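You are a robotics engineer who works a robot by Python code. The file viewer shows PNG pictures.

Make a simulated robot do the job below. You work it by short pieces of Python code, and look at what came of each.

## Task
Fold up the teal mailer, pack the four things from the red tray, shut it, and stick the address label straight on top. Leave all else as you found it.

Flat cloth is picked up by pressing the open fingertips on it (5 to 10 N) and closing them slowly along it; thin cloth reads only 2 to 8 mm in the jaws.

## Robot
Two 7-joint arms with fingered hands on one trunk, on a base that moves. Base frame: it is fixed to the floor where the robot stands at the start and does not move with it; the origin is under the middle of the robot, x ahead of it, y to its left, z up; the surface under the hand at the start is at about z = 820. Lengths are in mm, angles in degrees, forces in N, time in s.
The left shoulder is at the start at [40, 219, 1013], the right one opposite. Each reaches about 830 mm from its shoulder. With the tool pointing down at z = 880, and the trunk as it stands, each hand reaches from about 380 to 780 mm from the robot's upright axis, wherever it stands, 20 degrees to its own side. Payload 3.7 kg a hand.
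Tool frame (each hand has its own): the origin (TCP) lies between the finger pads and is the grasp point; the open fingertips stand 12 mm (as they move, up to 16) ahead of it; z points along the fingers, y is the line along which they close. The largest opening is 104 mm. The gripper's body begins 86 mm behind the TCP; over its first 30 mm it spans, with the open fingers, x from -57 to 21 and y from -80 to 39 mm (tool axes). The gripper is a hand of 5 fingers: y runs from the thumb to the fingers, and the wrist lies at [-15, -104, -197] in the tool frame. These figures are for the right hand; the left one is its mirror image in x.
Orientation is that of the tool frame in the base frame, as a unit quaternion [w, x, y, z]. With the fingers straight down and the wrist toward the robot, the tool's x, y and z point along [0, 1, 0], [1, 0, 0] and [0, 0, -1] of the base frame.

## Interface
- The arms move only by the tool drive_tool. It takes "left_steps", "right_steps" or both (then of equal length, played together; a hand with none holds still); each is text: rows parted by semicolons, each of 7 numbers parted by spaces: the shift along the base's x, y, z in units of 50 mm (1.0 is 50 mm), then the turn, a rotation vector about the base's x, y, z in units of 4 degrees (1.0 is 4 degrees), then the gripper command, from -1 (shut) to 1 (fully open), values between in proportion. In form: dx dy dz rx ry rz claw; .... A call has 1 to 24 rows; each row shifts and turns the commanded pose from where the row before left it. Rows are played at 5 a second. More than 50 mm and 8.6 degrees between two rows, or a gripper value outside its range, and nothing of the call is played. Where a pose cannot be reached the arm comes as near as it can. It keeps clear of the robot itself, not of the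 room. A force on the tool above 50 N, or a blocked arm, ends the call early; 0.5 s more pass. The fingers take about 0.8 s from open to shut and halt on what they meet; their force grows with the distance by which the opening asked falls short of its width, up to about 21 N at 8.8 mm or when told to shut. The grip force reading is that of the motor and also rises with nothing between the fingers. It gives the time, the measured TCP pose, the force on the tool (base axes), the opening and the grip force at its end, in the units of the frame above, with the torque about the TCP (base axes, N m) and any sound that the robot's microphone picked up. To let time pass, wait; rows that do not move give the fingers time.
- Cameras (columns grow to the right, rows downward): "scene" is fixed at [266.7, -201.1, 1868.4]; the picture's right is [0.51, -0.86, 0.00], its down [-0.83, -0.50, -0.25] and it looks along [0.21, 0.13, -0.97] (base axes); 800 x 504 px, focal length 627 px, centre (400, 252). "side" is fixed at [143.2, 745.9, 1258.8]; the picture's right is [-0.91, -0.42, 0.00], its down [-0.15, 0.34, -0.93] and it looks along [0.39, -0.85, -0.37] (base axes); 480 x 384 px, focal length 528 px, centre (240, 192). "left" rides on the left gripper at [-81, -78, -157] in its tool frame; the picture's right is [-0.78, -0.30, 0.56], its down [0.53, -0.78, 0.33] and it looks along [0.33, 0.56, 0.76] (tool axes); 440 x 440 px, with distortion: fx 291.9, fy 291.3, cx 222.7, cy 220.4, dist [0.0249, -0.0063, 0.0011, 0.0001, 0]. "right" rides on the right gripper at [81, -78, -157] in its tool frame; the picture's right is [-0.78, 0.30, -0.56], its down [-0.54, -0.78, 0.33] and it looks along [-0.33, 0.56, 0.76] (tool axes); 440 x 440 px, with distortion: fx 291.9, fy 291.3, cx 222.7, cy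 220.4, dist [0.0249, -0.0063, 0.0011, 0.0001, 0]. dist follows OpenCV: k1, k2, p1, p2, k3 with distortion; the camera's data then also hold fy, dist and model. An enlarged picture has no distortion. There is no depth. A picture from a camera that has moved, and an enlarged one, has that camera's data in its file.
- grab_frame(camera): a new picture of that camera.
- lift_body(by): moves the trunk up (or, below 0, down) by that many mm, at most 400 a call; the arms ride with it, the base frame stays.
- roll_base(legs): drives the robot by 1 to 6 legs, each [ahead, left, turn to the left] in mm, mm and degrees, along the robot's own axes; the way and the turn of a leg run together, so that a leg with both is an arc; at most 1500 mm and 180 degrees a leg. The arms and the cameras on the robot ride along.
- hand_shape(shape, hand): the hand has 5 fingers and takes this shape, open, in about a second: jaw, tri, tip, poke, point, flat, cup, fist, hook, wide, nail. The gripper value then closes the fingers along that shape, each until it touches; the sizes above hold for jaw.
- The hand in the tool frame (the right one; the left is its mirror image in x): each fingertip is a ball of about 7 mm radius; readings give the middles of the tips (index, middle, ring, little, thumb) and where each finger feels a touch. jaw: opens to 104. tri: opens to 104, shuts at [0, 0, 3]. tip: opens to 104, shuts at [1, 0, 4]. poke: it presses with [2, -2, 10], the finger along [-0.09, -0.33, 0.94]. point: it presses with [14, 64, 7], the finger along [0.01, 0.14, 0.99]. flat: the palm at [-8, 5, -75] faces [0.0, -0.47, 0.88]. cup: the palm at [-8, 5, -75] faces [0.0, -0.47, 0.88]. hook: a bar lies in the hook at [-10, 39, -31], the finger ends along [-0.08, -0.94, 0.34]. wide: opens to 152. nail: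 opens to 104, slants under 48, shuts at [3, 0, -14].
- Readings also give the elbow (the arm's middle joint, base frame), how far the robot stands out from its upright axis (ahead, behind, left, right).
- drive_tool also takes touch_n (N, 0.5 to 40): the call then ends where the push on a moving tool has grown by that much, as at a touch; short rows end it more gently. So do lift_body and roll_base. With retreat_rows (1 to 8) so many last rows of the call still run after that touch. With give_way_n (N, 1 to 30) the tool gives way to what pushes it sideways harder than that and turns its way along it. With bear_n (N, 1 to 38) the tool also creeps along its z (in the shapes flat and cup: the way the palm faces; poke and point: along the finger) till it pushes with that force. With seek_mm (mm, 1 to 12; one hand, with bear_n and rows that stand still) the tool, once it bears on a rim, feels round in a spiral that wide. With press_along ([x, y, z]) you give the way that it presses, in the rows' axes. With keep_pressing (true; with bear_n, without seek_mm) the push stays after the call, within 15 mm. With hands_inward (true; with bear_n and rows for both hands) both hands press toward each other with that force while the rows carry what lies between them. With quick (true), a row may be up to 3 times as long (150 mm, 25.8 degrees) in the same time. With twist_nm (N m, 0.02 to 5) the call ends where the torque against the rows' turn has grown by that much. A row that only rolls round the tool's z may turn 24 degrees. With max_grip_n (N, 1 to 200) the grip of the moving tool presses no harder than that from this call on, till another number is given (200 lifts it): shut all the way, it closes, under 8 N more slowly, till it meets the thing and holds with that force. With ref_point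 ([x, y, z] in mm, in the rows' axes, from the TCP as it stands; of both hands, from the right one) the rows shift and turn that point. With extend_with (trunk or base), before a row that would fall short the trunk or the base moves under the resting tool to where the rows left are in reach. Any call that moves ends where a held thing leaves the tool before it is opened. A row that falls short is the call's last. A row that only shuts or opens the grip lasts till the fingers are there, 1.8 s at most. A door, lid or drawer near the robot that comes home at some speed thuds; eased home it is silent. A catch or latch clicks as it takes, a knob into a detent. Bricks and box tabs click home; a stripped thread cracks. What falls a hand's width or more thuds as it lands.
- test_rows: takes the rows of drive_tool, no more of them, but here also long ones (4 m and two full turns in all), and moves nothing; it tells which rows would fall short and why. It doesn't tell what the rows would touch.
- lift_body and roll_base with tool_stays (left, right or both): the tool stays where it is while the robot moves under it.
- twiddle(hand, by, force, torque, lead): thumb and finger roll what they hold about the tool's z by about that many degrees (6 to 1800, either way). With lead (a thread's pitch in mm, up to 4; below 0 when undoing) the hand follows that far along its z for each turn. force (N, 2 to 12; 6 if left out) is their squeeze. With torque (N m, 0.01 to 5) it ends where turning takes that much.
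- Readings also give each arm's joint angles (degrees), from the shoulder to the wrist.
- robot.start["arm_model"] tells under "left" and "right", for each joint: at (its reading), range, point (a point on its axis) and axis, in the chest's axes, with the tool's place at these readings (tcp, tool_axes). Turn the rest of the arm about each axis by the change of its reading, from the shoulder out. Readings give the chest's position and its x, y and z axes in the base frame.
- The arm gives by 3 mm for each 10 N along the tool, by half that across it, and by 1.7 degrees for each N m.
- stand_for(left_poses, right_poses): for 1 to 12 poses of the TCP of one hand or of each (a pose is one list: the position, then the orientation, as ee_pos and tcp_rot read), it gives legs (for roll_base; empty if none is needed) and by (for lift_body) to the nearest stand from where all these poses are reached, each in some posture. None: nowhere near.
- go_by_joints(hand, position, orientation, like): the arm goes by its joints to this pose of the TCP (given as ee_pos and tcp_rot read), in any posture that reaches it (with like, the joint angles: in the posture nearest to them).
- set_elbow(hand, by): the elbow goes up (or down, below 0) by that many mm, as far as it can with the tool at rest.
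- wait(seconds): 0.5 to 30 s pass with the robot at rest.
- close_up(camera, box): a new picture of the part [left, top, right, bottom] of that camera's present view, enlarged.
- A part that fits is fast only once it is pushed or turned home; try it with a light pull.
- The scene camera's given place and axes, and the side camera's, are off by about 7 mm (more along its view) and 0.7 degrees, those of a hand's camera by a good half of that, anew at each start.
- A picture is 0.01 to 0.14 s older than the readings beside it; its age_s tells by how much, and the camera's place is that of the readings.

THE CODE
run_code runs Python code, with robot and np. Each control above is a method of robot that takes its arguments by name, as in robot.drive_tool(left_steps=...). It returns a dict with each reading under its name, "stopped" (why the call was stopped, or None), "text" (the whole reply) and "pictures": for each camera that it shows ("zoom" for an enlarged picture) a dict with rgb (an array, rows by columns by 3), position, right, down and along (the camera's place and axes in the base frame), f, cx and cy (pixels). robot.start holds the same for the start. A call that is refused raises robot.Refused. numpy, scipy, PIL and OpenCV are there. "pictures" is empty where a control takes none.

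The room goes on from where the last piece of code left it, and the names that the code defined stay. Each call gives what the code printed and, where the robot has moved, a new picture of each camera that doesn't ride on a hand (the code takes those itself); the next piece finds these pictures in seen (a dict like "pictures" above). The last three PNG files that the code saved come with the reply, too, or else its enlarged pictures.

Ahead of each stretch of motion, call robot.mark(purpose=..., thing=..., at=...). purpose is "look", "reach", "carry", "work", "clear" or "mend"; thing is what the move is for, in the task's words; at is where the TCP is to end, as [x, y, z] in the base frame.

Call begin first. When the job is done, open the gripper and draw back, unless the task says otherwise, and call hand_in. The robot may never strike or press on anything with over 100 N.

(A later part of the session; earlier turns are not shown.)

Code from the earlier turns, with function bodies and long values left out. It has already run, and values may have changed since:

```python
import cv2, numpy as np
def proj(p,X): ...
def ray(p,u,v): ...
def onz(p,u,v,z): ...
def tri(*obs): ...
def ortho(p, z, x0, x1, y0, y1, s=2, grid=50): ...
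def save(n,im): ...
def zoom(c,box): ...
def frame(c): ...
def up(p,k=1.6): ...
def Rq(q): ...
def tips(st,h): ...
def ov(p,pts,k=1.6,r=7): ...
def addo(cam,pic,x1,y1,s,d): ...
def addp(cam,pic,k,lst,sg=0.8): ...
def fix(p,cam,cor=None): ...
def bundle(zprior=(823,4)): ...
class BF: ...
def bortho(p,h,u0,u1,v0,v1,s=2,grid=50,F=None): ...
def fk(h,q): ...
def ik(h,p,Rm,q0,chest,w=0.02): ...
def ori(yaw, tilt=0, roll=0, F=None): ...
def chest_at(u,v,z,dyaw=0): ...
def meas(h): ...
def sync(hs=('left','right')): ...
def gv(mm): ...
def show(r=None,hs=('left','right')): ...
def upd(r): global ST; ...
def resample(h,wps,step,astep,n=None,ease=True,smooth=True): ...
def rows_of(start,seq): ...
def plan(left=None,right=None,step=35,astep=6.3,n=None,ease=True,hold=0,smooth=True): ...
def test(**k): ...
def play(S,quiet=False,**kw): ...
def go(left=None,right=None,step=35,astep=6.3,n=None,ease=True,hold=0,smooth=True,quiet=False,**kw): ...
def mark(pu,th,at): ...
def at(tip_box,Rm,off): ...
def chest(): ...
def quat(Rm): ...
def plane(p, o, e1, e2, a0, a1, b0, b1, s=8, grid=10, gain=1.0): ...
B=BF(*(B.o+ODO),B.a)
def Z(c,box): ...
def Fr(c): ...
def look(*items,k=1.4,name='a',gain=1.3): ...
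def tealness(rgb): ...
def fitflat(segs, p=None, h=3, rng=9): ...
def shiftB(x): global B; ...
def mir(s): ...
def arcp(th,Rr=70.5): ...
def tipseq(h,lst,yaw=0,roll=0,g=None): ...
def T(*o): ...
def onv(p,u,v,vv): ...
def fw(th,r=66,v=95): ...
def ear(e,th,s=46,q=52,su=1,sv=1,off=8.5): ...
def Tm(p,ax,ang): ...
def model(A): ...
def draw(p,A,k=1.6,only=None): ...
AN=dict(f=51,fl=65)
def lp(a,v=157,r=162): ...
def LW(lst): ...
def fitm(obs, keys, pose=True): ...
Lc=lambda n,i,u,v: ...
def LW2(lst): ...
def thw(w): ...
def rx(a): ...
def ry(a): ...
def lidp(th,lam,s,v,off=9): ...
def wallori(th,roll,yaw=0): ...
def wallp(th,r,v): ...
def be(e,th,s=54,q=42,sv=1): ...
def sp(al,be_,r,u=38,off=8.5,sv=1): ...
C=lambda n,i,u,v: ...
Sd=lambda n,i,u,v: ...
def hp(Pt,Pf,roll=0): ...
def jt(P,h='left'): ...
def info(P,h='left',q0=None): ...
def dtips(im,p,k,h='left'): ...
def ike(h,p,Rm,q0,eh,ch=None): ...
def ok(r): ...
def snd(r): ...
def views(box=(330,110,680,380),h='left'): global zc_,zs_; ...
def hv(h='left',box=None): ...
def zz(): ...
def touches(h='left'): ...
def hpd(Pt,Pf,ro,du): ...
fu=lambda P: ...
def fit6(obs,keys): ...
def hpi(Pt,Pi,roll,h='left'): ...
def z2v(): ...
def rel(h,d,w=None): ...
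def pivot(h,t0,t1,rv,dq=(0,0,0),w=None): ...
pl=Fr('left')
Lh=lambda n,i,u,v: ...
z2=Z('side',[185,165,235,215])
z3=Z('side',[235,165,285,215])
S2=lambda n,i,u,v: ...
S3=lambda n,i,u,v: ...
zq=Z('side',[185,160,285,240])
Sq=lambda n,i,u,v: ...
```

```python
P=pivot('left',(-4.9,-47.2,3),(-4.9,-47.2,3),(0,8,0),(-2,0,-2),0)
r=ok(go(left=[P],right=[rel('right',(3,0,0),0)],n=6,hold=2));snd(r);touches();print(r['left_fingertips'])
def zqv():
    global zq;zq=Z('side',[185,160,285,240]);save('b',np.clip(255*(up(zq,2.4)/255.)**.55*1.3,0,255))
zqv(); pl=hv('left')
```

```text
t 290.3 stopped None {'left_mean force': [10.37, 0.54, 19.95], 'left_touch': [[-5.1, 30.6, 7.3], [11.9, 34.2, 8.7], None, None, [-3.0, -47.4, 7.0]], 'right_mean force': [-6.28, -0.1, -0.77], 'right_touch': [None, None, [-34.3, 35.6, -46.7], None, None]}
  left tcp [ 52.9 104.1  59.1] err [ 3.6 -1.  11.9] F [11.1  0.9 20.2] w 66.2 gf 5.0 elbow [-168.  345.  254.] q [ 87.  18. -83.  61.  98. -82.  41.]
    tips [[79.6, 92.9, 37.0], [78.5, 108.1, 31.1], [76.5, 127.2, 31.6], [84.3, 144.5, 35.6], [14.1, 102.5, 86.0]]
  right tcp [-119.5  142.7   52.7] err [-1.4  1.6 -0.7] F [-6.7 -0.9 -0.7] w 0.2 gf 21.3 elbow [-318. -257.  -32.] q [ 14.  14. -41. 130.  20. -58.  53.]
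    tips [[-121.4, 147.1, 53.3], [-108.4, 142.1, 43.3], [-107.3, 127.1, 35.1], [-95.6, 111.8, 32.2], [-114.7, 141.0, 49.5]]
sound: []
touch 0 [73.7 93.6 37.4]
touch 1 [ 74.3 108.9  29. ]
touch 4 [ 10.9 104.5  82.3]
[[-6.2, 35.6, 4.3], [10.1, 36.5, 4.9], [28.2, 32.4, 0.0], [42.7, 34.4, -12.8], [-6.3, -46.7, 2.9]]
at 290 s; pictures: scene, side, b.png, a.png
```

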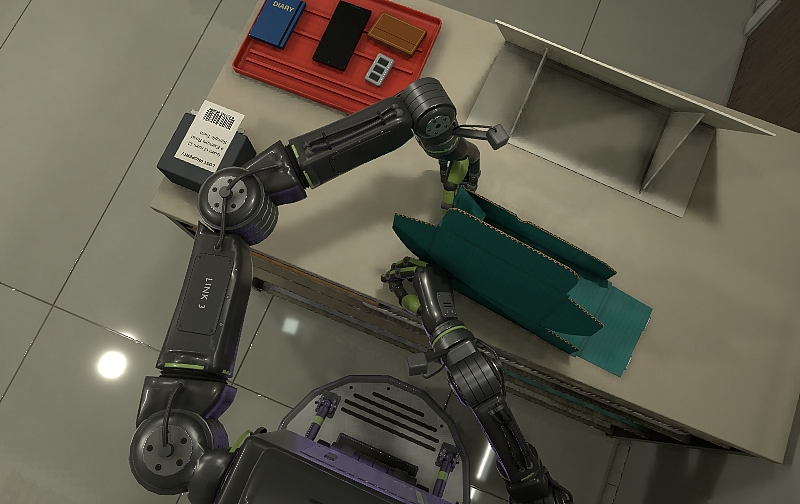

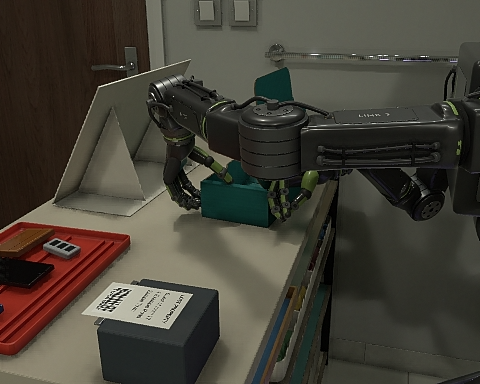

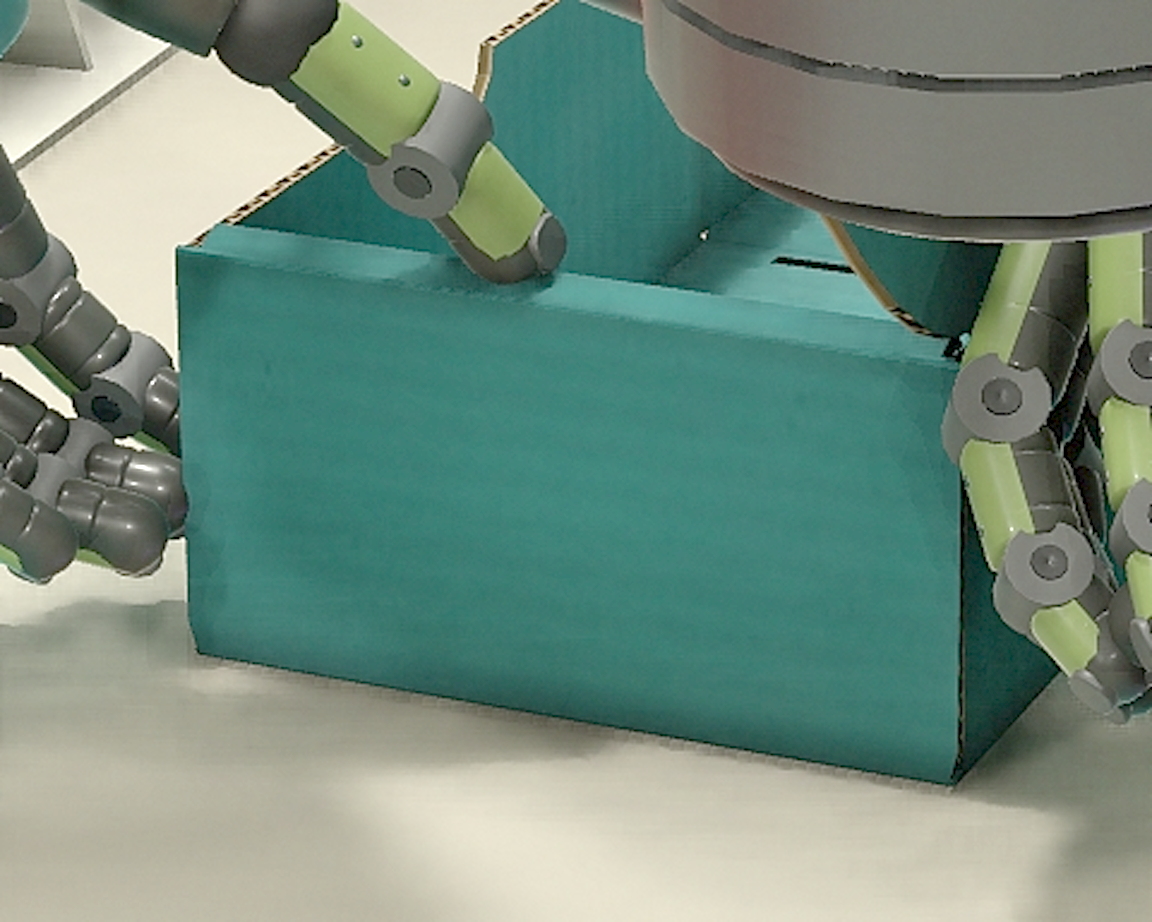

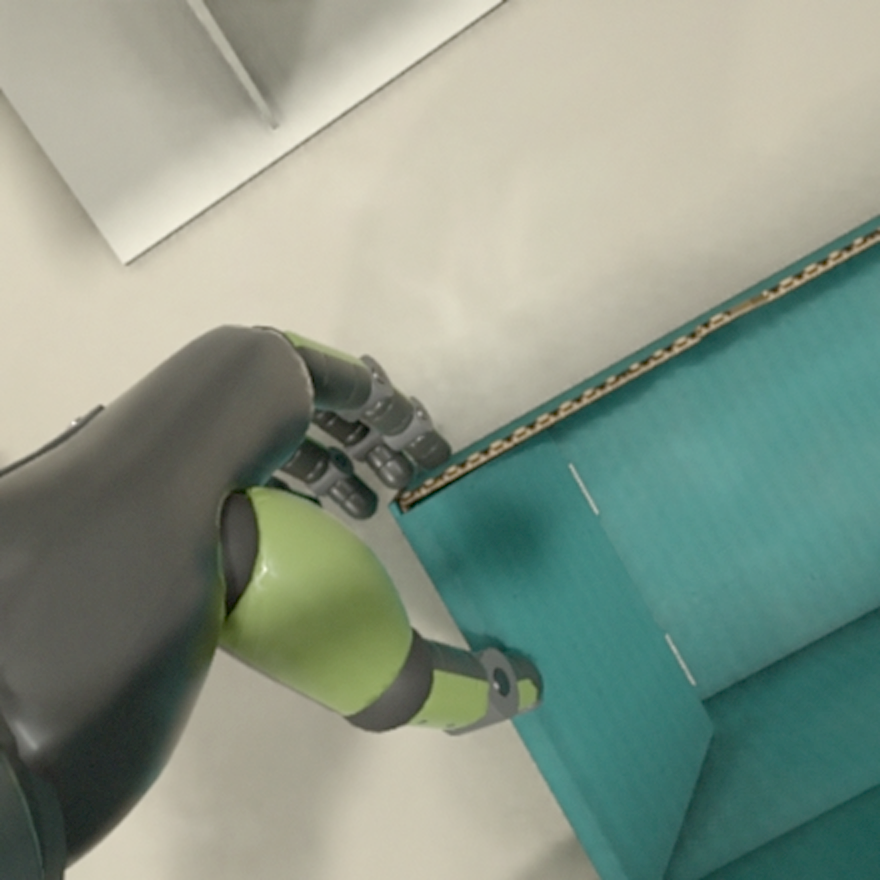

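```python
r=ok(go(left=[rel('left',(0.5,0,-7),0)],right=[rel('right',(-1,0,0),0)],n=5,hold=2));snd(r);touches();print(r['left_fingertips'])
zqv(); pl=hv('left')
```

```text
t 291.8 stopped None {'left_mean force': [10.5, 1.11, 22.88], 'left_touch': [[-5.3, 30.6, 6.4], [10.4, 32.0, 7.7], None, None, [-2.8, -52.2, 8.2]], 'right_mean force': [-4.36, -0.55, 0.65], 'right_touch': [None, None, [-32.7, 36.2, -39.8], None, None]}
  left tcp [ 53.3 103.5  53.5] err [ 3.5 -1.6 13.3] F [11.  -0.  21.9] w 67.7 gf 4.9 elbow [-167.  341.  247.] q [ 86.  17. -83.  59.  98. -82.  40.]
    tips [[79.2, 93.0, 32.3], [78.6, 107.5, 25.2], [76.5, 126.6, 25.7], [84.4, 143.9, 29.7], [12.2, 102.3, 82.3]]
  right tcp [-118.9  141.7   53.9] err [0.2 0.6 0.5] F [-4.2  0.2  0.1] w 0.2 gf 21.2 elbow [-319. -260.  -34.] q [ 14.  14. -41. 130.  20. -58.  52.]
    tips [[-120.8, 146.1, 54.5], [-107.8, 141.1, 44.5], [-106.7, 126.1, 36.3], [-95.0, 110.9, 33.4], [-114.1, 140.0, 50.7]]
sound: []
touch 0 [74.4 93.1 32.3]
touch 1 [ 73.3 107.4  25.7]
touch 4 [  7.  104.2  79.1]
[[-5.9, 34.4, 3.6], [10.1, 36.5, 4.9], [28.2, 32.4, 0.0], [42.7, 34.4, -12.8], [-6.1, -49.7, 3.2]]
at 292 s; pictures: scene, side, b.png, a.png
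```

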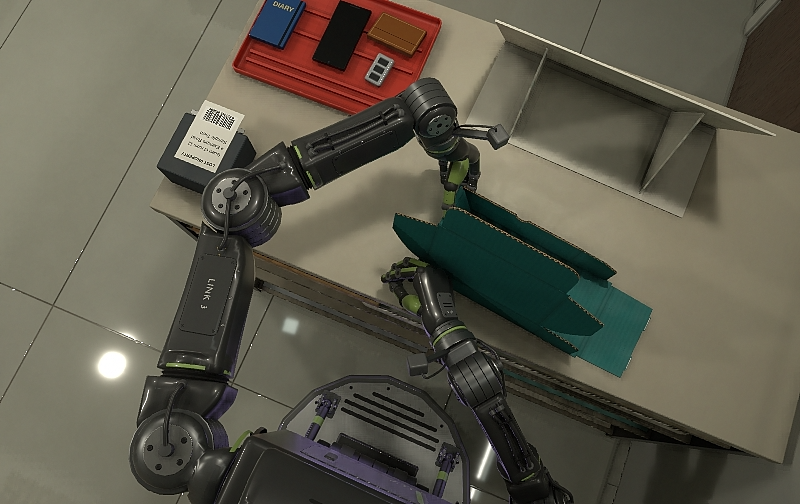

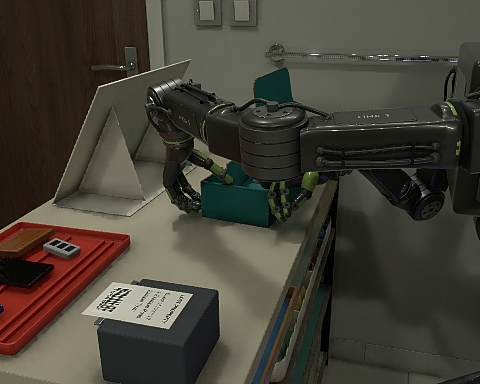

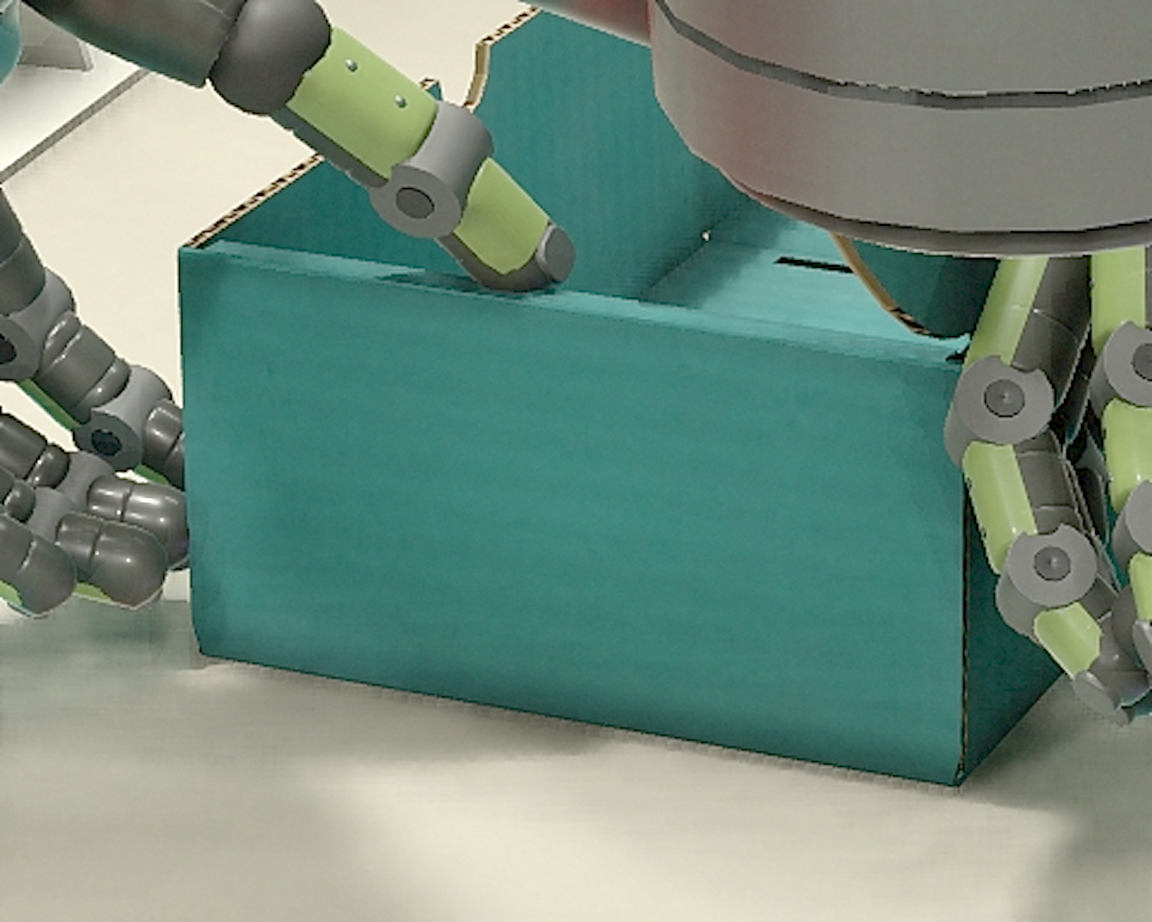

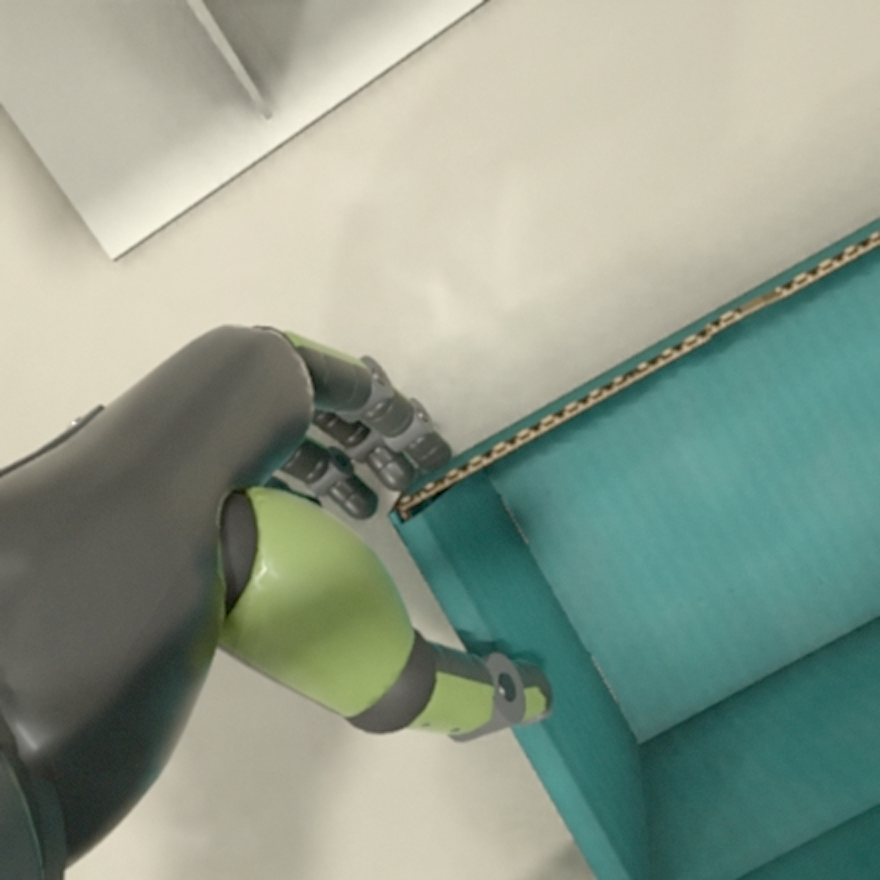

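```python
Lw=[hpi((14,102.5,80),(85,93,31),-20),hpi((15,103,90),(91,94,41),-18),hpi((18,108,104),(97,98,60),-12)]
info(Lw[-1])
robot.mark(purpose='clear',thing='teal mailer: let go of the top crease to regrip',at=Lw[-1][0].tolist())
r=go(left=Lw,right=[rel('right',(d,0,0),0) for d in(-2,-3.5,-3.5)],n=7,hold=0,max_grip_n=200);snd(r);touches()
zqv(); pl=hv('left');zc_=Z('scene',[330,110,680,380]);AN.update(ol=88,sl=76,il=64,f=84);save('c',np.clip(draw(zc_,AN,1.8)*1.5,0,255))
```

```text
w 77 [[97, 98, 60], [96, 115, 56], [98, 131, 56], [104, 150, 67], [18, 108, 104], [64, 162, 300], [72, 59, 271]] q [92, 18, -86, 66, 92, -83, 46] e 0.0 elb [-166.  342.  276.]
t 294.3 stopped None {}
  left tcp [ 59.3 106.4  83.6] err [ 0.4 -0.2 -0.6] F [-0.2  1.5  0.1] w 76.6 gf 0.0 elbow [-165.  344.  272.] q [ 91.  18. -85.  67.  91. -83.  46.]
    tips [[97.1, 97.7, 57.8], [95.0, 114.1, 55.8], [98.1, 131.9, 55.8], [100.4, 148.3, 66.1], [17.1, 107.9, 103.9]]
  right tcp [-122.6  142.8   53.7] err [0.  1.8 0.3] F [-0.7  0.8 -0.4] w 0.2 gf 20.6 elbow [-319. -260.  -34.] q [ 14.  14. -41. 131.  20. -58.  53.]
    tips [[-124.5, 147.2, 54.3], [-111.5, 142.3, 44.3], [-107.3, 128.3, 35.2], [-98.6, 112.1, 33.2], [-117.8, 141.1, 50.5]]
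sound: []
at 294 s; pictures: scene, side, b.png, a.png, c.png
```

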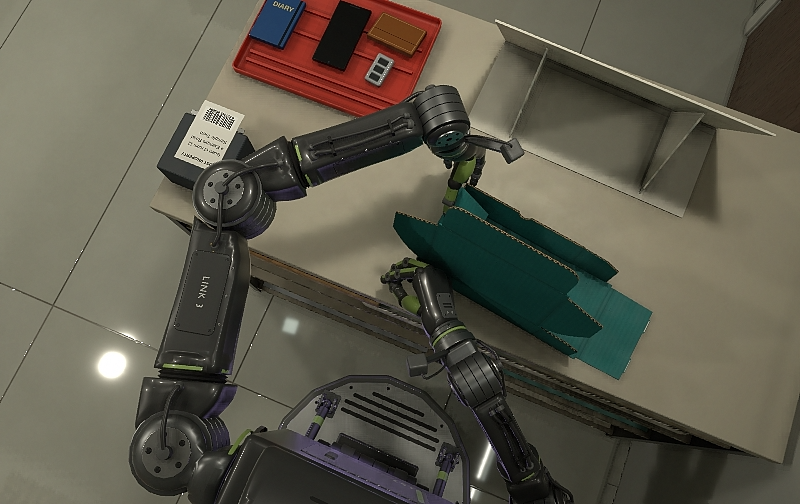

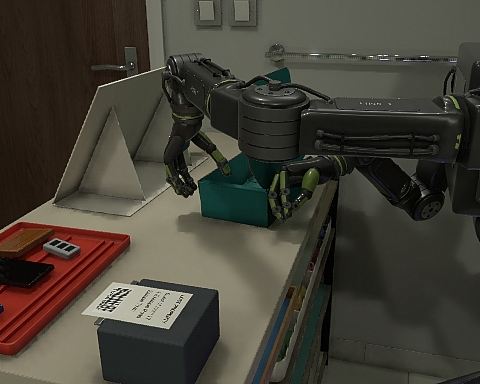

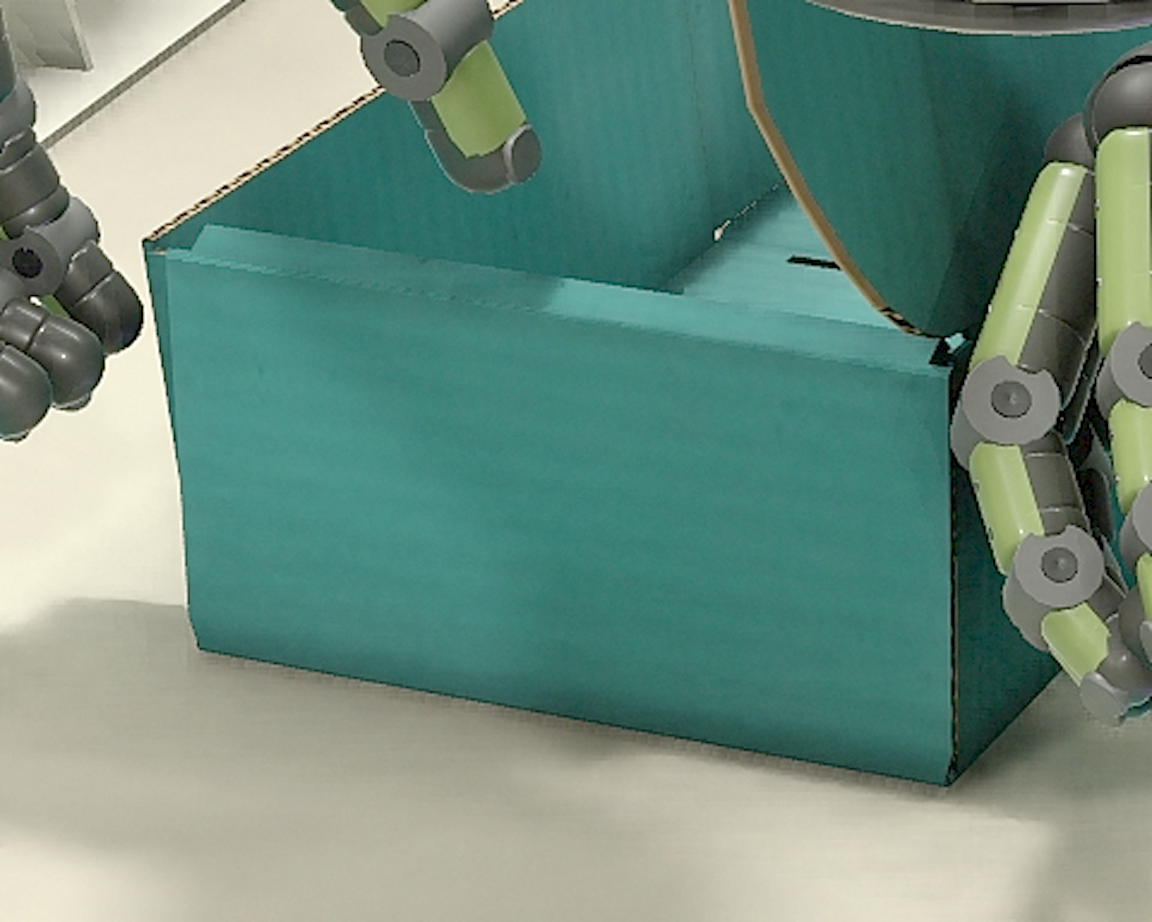

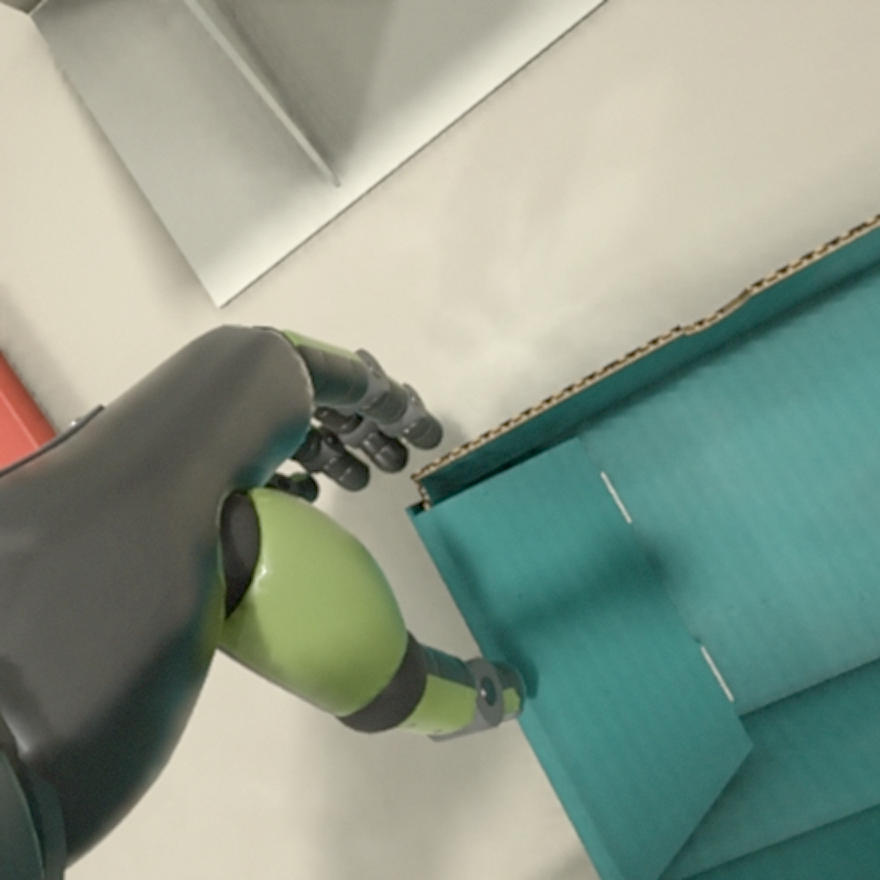

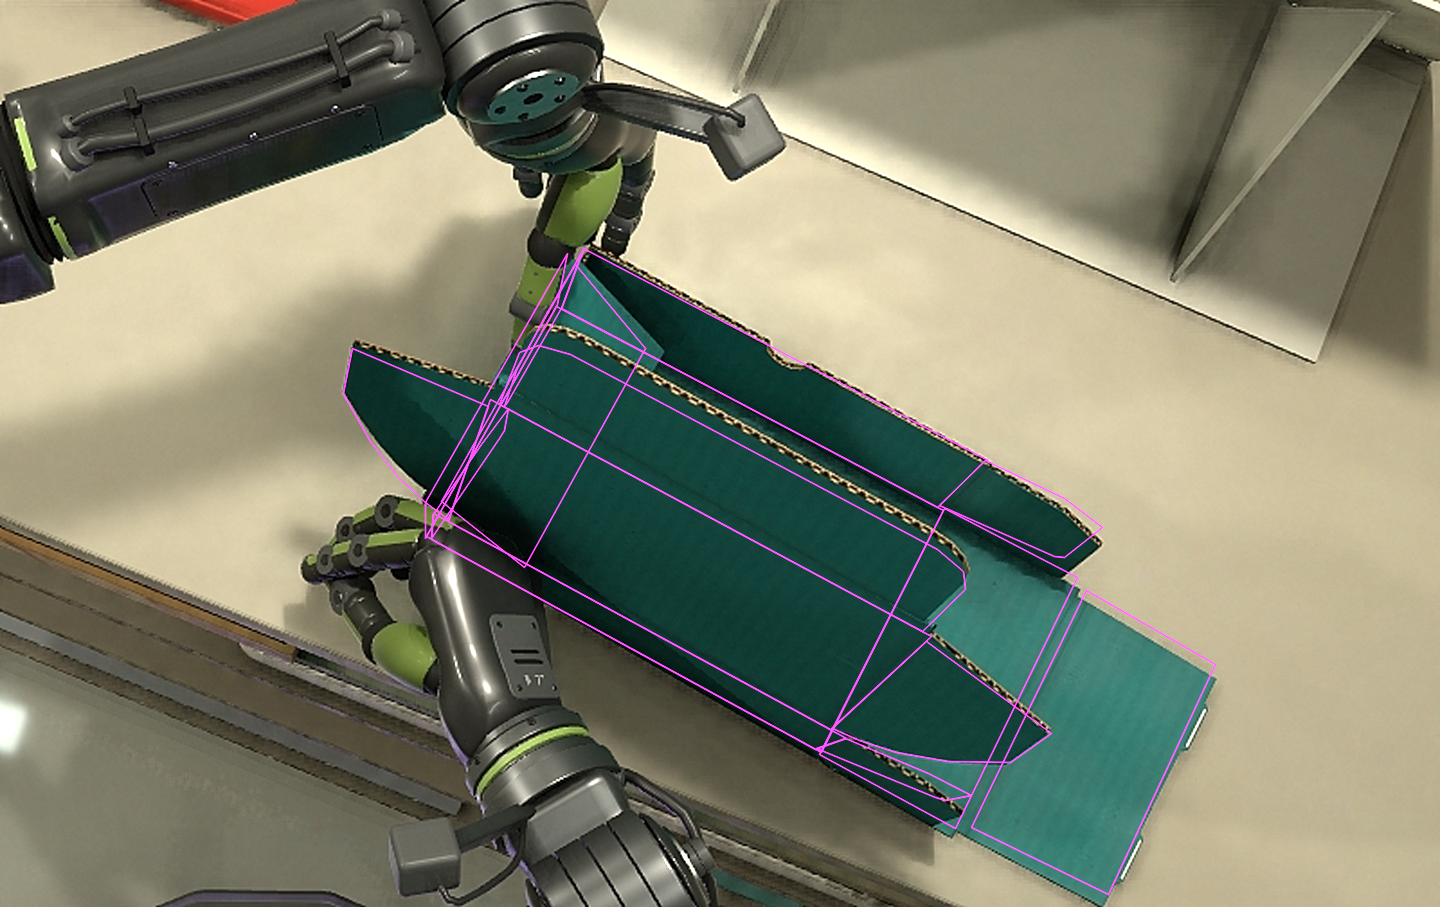

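```python
Sq=lambda n,i,u,v:(zq,2.4,n,i,u,v)
AN.update(sl=65)
fitm([Sq('ol',0,196,642),Sq('ol',3,953,777),Sq('ol',1,170,250),Sq('ol',2,952,366),Sq('f',1,147,242),C('ir',2,1103,906),C('ir',1,1214,679),C('f',2,979,468),C('f',1,584,250),C('il',1,664,353),C('or',1,1068,583),C('wl',5,354,342),C('wr',5,1049,732),C('tuck',4,948,540)],['f','il','ol','or','lid','wl','wr'])
def pdist(X,poly):
    n=np.cross(poly[1]-poly[0],poly[2]-poly[1]);n=np.cross(poly[1]-poly[0],poly[-1]-poly[0]) if np.linalg.norm(n)<1 else n;n/=np.linalg.norm(n)
    d=(X-poly[0])@n;Q=X-np.outer(d,n);s=[];de=[]
    for a,b in zip(poly,np.roll(poly,-1,0)):
        e=b-a;s.append(np.cross(e,Q-a)@n);t=np.clip((X-a)@e/(e@e),0,1);de.append(np.linalg.norm(X-a-np.outer(t,e),axis=1))
    s=np.array(s);ins=(s>=0).all(0)|(s<=0).all(0)
    return np.where(ins,abs(d),np.min(de,0))
def hpts(P,h):
    p,Rm,w=P;s=1 if h=='right' else -1;y=w/2+7
    L={'cam':[(81,-78,-157,24)],'strut':[(50,-92,-180,12),(20,-100,-195,14)],'wrist':[(-15,-104,-197,48),(-15,-70,-150,42),(-15,-40,-115,38)],
     'palm':[(5,-5,-92,18),(-38,-5,-92,18),(10,18,-78,13),(-45,18,-78,13),(-17,18,-80,13)],'thumb':[(0,-y,3,7),(0,-y*.85-6,-25,9),(0,-y*.6-16,-55,12),(0,-y*.3-28,-85,16)],
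     'fing':[(x,yy+dy,z+dz,r_) for x,dz,dy in((6,0,0),(-11,0,0),(-28,-3,0),(-43,-17,0)) for yy,z,r_ in((y,4,7),(y*.85+15,-13,8),(y*.55+32,-35,9),(y*.25+28,-58,9))]}
    return {k:(B.l(p+(np.array(v,float)[:,:3]*[s,1,1])@Rm.T),np.array(v,float)[:,3]) for k,v in L.items()}
def clr(P,h='left',names=('lid','tuck','wl','wr','f','b'),A=None,parts=None):
    M=model(A or AN);o=[]
    for k,(X,r_) in hpts(P,h).items():
        if parts and k not in parts: continue
        for n in names: o.append((round(float((pdist(X,M[n])-r_-1.5).min())),k,n))
        o.append((round(float((X[:,2]-r_).min())),k,'table'))
    return sorted(o)[:3]
def pclr(h,wps,n=None,**k):
    S=plan(**{h:wps},n=n)[h]
    for i,(p,Rm,g) in enumerate(S): print(i,B.l(p).round(0),clr((p,Rm,(g+1)*52),h,**k))
PW=[hp((22,135,108),(98,125,85),-18),hp((18,162,108),(78,118,102),-22),hp((2,158,104),(22,85,108),-18),hp((-3,136,92),(-12,60,102),-14),hp((-3,129,50),(-12,55,60),-12)]
q=None
for P in PW: q=info(P,'left',q)
pclr('left',PW,names=('lid','tuck','wl','f','il','ol'))
```

```text
shift [-1.5 -0.3 -1.1] {'f': 84.6, 'il': 65.6, 'ol': 89.1, 'or': 1.9, 'lid': 15.2, 'wl': 1.3, 'wr': 1.4} res [-0.7, 0.8, -0.1, 1.5, 0.6, 0.4, 0.4, 1.1, 1.6, 0.1, -0.7, -0.6, -0.1, -1.6, 3.2, 0.2, 1.1, -0.2, -0.0, 0.0, 4.4, 2.1, -0.1, -0.1, 0.1, 0.1, -2.8, -0.5]
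w 66 [[98, 119, 86], [98, 135, 81], [101, 152, 79], [105, 171, 89], [22, 135, 108], [24, 211, 304], [33, 106, 289]] q [89, 30, -81, 81, 87, -72, 45] e 0.0 elb [-200.  398.  264.]
w 61 [[75, 113, 104], [83, 126, 97], [94, 139, 94], [106, 156, 103], [18, 162, 108], [29, 264, 293], [-12, 165, 289]] q [82, 34, -71, 79, 99, -69, 6] e 0.0 elb [-215.  417.  233.]
w 62 [[16, 84, 109], [32, 87, 104], [48, 91, 102], [67, 97, 112], [2, 158, 104], [55, 251, 286], [-38, 198, 279]] q [79, 27, -65, 71, 112, -84, -34] e 0.0 elb [-196.  386.  216.]
w 63 [[-18, 61, 103], [-2, 58, 98], [15, 55, 98], [34, 55, 109], [-3, 136, 92], [70, 218, 272], [-35, 202, 260]] q [77, 21, -64, 66, 115, -93, -53] e 0.0 elb [-181.  355.  207.]
w 61 [[-18, 56, 61], [-2, 53, 57], [15, 50, 57], [34, 51, 69], [-3, 129, 50], [64, 213, 232], [-41, 197, 216]] q [73, 21, -65, 68, 113, -88, -57] e 0.0 elb [-188.  357.  185.]
0 [ 60. 116.  89.] [(11, 'fing', 'f'), (17, 'fing', 'ol'), (19, 'thumb', 'il')]
1 [ 60. 123.  94.] [(11, 'fing', 'f'), (17, 'fing', 'ol'), (21, 'fing', 'il')]
2 [ 61. 129.  98.] [(13, 'fing', 'f'), (17, 'fing', 'ol'), (22, 'fing', 'il')]
3 [ 61. 132. 100.] [(14, 'fing', 'f'), (18, 'fing', 'ol'), (22, 'fing', 'il')]
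4 [ 60. 134. 102.] [(15, 'fing', 'f'), (18, 'fing', 'ol'), (21, 'fing', 'il')]
5 [ 59. 137. 104.] [(15, 'fing', 'f'), (17, 'fing', 'ol'), (20, 'fing', 'il')]
6 [ 56. 139. 106.] [(15, 'fing', 'f'), (17, 'fing', 'ol'), (18, 'fing', 'il')]
7 [ 53. 140. 107.] [(16, 'fing', 'f'), (17, 'fing', 'il'), (17, 'fing', 'ol')]
8 [ 50. 141. 108.] [(16, 'fing', 'il'), (17, 'fing', 'ol'), (18, 'fing', 'f')]
9 [ 47. 141. 108.] [(15, 'fing', 'ol'), (16, 'fing', 'il'), (17, 'fing', 'f')]
10 [ 42. 139. 108.] [(14, 'fing', 'il'), (14, 'fing', 'ol'), (16, 'fing', 'f')]
11 [ 37. 137. 108.] [(12, 'fing', 'il'), (14, 'fing', 'ol'), (16, 'fing', 'f')]
12 [ 31. 134. 109.] [(11, 'fing', 'il'), (12, 'fing', 'ol'), (14, 'fing', 'f')]
13 [ 25. 130. 109.] [(11, 'fing', 'il'), (14, 'fing', 'ol'), (18, 'fing', 'f')]
14 [ 19. 126. 109.] [(13, 'fing', 'il'), (19, 'fing', 'ol'), (23, 'fing', 'f')]
15 [ 14. 123. 109.] [(18, 'fing', 'il'), (24, 'fing', 'ol'), (27, 'fing', 'f')]
16 [  9. 118. 109.] [(23, 'fing', 'il'), (30, 'fing', 'ol'), (31, 'fing', 'f')]
17 [  3. 113. 108.] [(29, 'fing', 'il'), (35, 'fing', 'f'), (35, 'thumb', 'ol')]
18 [ -2. 108. 106.] [(29, 'thumb', 'ol'), (33, 'fing', 'il'), (33, 'thumb', 'il')]
19 [ -5. 103. 103.] [(23, 'thumb', 'ol'), (27, 'thumb', 'il'), (36, 'fing', 'il')]
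20 [ -7.  99. 100.] [(18, 'thumb', 'ol'), (21, 'thumb', 'il'), (38, 'fing', 'il')]
21 [-7. 95. 85.] [(9, 'thumb', 'ol'), (15, 'thumb', 'il'), (28, 'fing', 'il')]
22 [-7. 92. 58.] [(6, 'thumb', 'ol'), (9, 'fing', 'il'), (13, 'thumb', 'il')]
at 294 s; pictures: none, as the robot has not moved
```

```python
test(left=PW)
robot.mark(purpose='reach',thing='teal mailer: grip astride the left side wall',at=PW[-1][0].tolist())
r=ok(go(left=PW,n=18));snd(r);touches()
def sv(h='left'):
    global zc_;zc_=Z('scene',[330,110,680,380]);save('c',dtips(np.clip(draw(zc_,AN,1.8)*1.5,0,255).astype(np.uint8),zc_,1.8,h))
zqv(); pl=hv('left');sv()
```

```text
23 rows: every row is in reach
left fingertips at the last pose, as now bent (base frame): [[534.0, -184.0, 879.0], [551.0, -185.0, 876.0], [568.0, -188.0, 876.0], [584.0, -186.0, 886.0], [551.0, -93.0, 867.0]]
t 298.5 stopped None {}
  left tcp [-5.2 93.2 57.1] err [ 1.6  0.9 -0.8] F [-1.2  0.5 -0.2] w 61.5 gf 0.0 elbow [-186.  359.  190.] q [ 75.  22. -68.  68. 115. -87. -57.]
    tips [[-17.1, 55.8, 59.8], [0.1, 53.4, 55.7], [17.4, 51.4, 56.0], [34.2, 48.5, 65.2], [-1.1, 130.1, 49.0]]
sound: []
at 298 s; pictures: scene, side, b.png, a.png, c.png
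```

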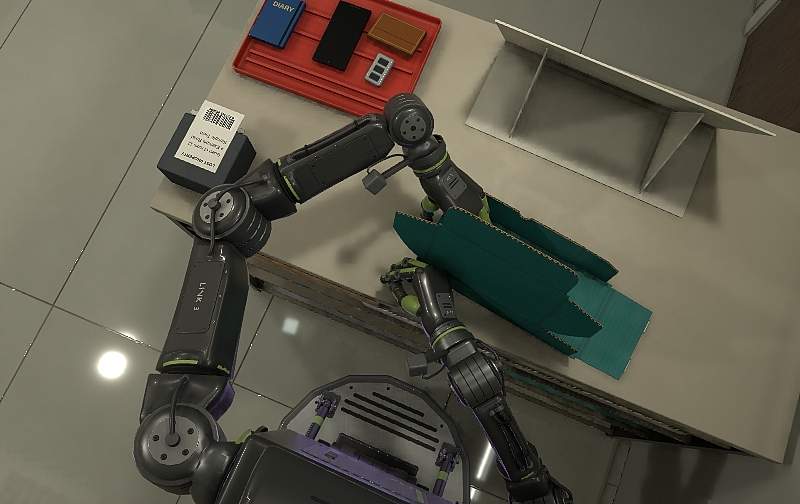

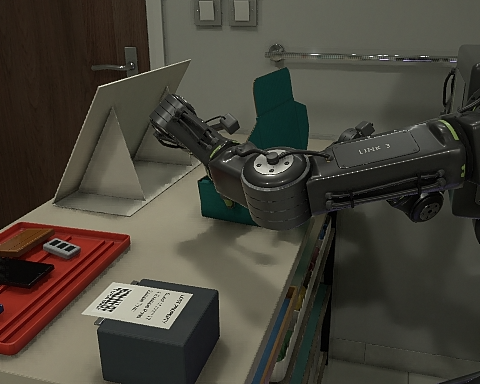

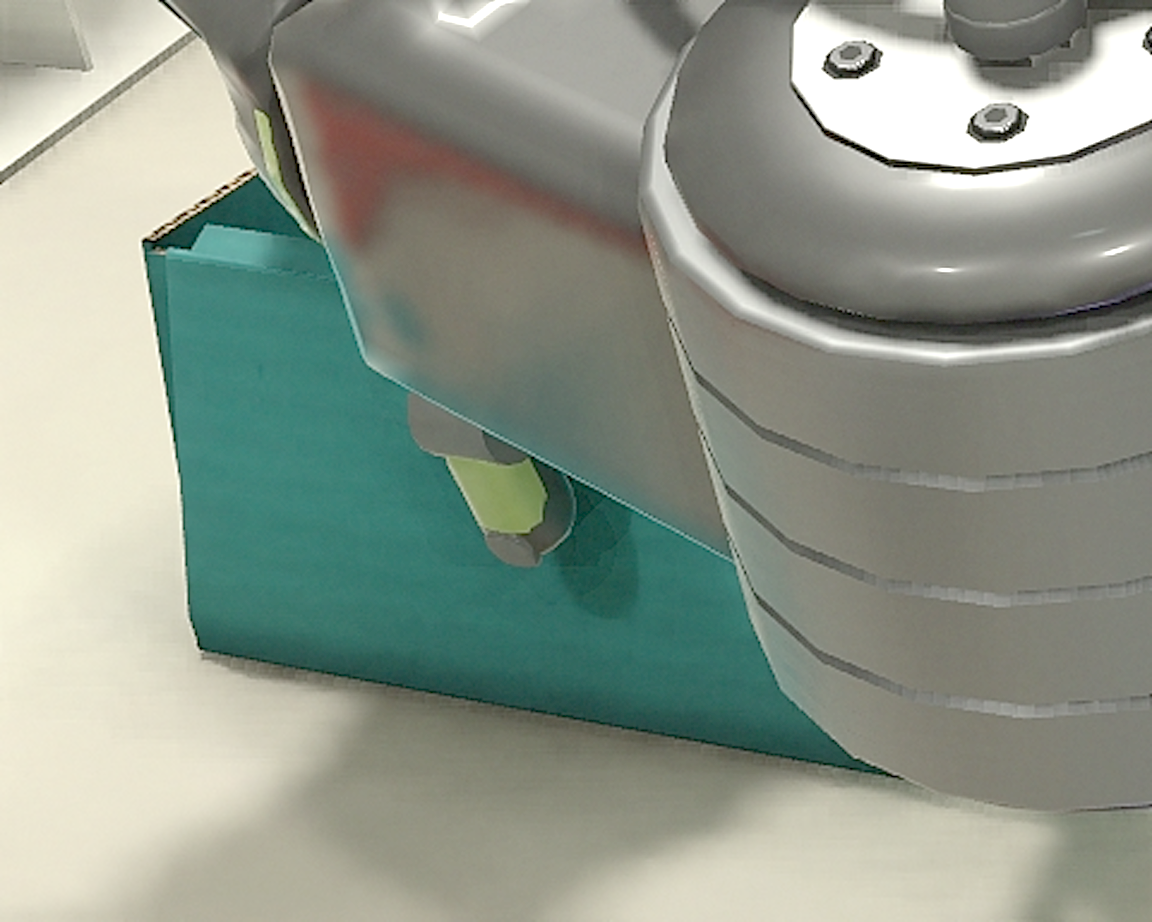

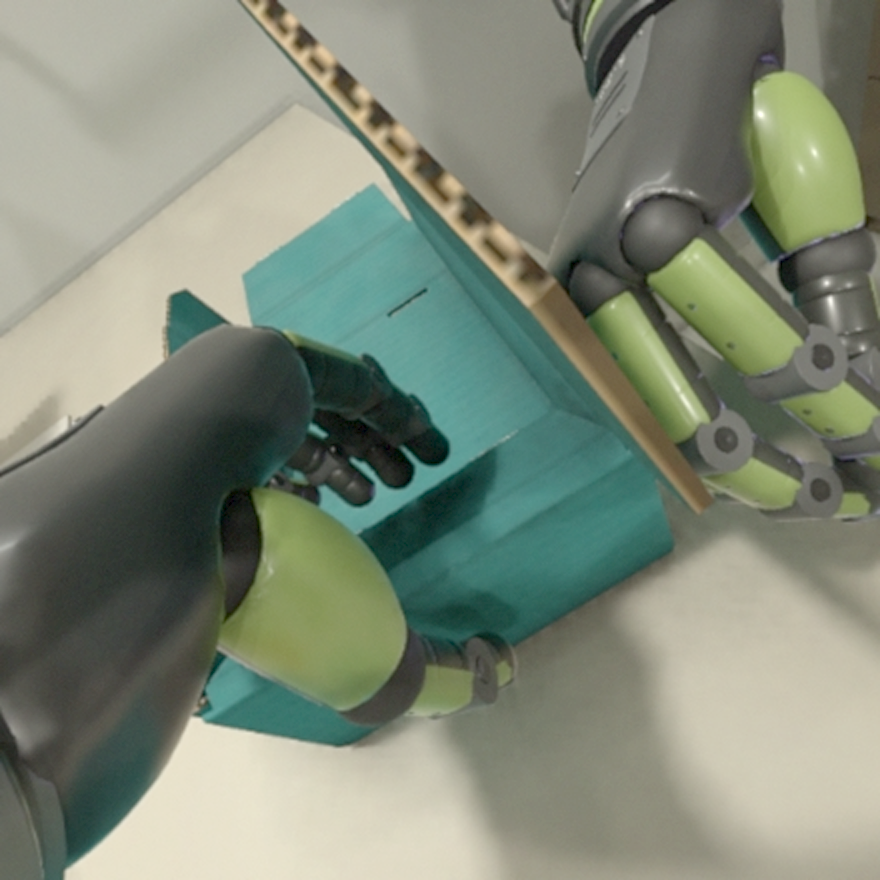

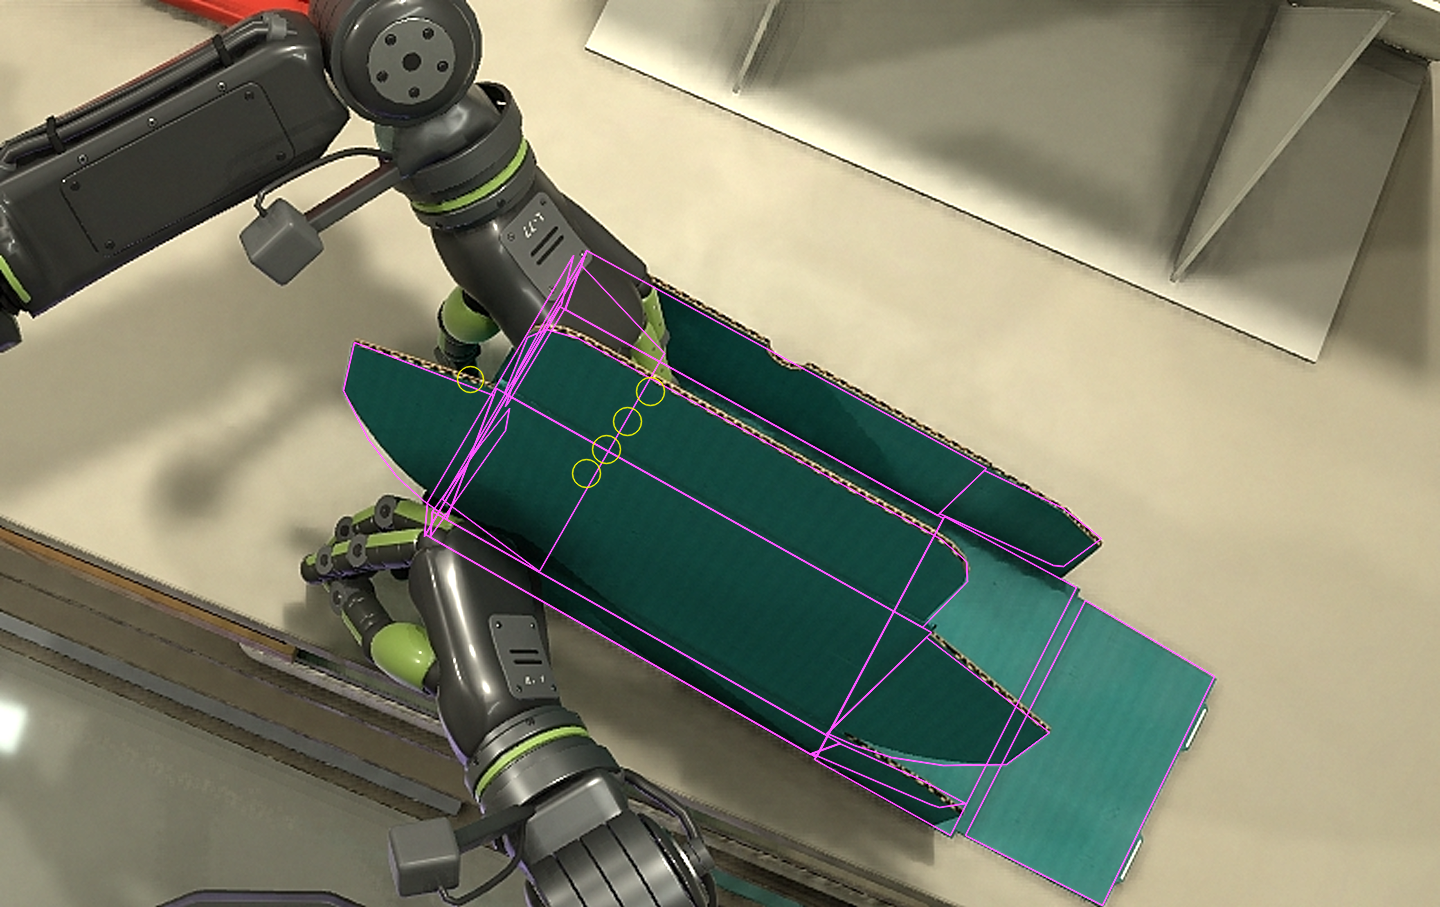

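```python
def PP(tv,th,fv,fh,u=-7,sl=0.08,ro=-12): L=tv-fv;return hp((u+sl*L/2,tv,th),(u-sl*L/2,fv,fh),ro)
CW=[PP(127,47,61,51),PP(125.5,39,70,39),PP(124,31,83,30),PP(123,27,94,26)]
P=PP(122.5,26,98.5,25);CW.append((P[0],P[1],6))
for P_ in CW: print(jt(P_).round(0).astype(int).tolist(),clr(P_,names=('wl','f','lid')))
robot.mark(purpose='work',thing='teal mailer: press left inner wall out against the ears',at=CW[-1][0].tolist())
r=go(left=CW,n=14,hold=2);snd(r);touches();print(r['left_fingertips'])
zqv(); pl=hv('left');sv()
```

```text
[[-16, 62, 52], [1, 60, 48], [18, 58, 48], [36, 58, 60], [-4, 127, 47], [58, 205, 235], [-46, 186, 217]] [(11, 'cam', 'wl'), (30, 'fing', 'f'), (36, 'palm', 'f')]
[[-15, 70, 40], [1, 69, 36], [18, 67, 36], [36, 66, 48], [-5, 125, 39], [57, 197, 232], [-47, 179, 212]] [(4, 'cam', 'wl'), (26, 'fing', 'f'), (27, 'palm', 'f')]
[[-15, 83, 31], [2, 82, 27], [19, 80, 27], [37, 79, 39], [-5, 124, 31], [57, 198, 225], [-47, 181, 206]] [(-1, 'cam', 'wl'), (19, 'fing', 'table'), (21, 'palm', 'f')]
[[-14, 94, 27], [2, 93, 23], [19, 91, 23], [37, 90, 35], [-6, 123, 27], [57, 201, 222], [-47, 184, 202]] [(-2, 'cam', 'wl'), (15, 'fing', 'table'), (18, 'palm', 'f')]
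[[-14, 101, 26], [3, 100, 22], [20, 97, 22], [38, 97, 34], [-6, 120, 26], [57, 202, 222], [-47, 185, 202]] [(-2, 'cam', 'wl'), (14, 'fing', 'table'), (18, 'palm', 'f')]
t 302.2 stopped None {'left_mean force': [-0.11, -0.15, 0.42], 'left_touch': [[-5.8, 10.5, 4.0], [11.0, 10.3, 3.1], None, None, [0.1, -2.0, -0.3]], 'right_mean force': [-0.09, -0.13, -0.04]}
  left tcp [ -6.5 109.5  28.3] err [-0.1 -0.8 -0.1] F [ 0.3  1.2 -0.3] w 19.1 gf 18.8 elbow [-188.  365.  200.] q [ 76.  22. -73.  70. 108. -85. -53.]
    tips [[-13.9, 94.3, 25.0], [2.3, 92.9, 22.8], [18.9, 86.1, 22.9], [35.3, 89.0, 30.8], [-6.2, 116.9, 28.9]]
sound: []
touch 0 [-13.8  99.7  25.1]
touch 1 [ 2.8 98.6 22.6]
touch 4 [ -6.2 111.5  28.7]
[[-5.4, 15.9, 3.8], [10.9, 16.0, 2.7], [27.6, 21.4, -1.1], [41.8, 16.8, -11.9], [-0.4, -7.4, -0.2]]
at 302 s; pictures: scene, side, b.png, a.png, c.png
```

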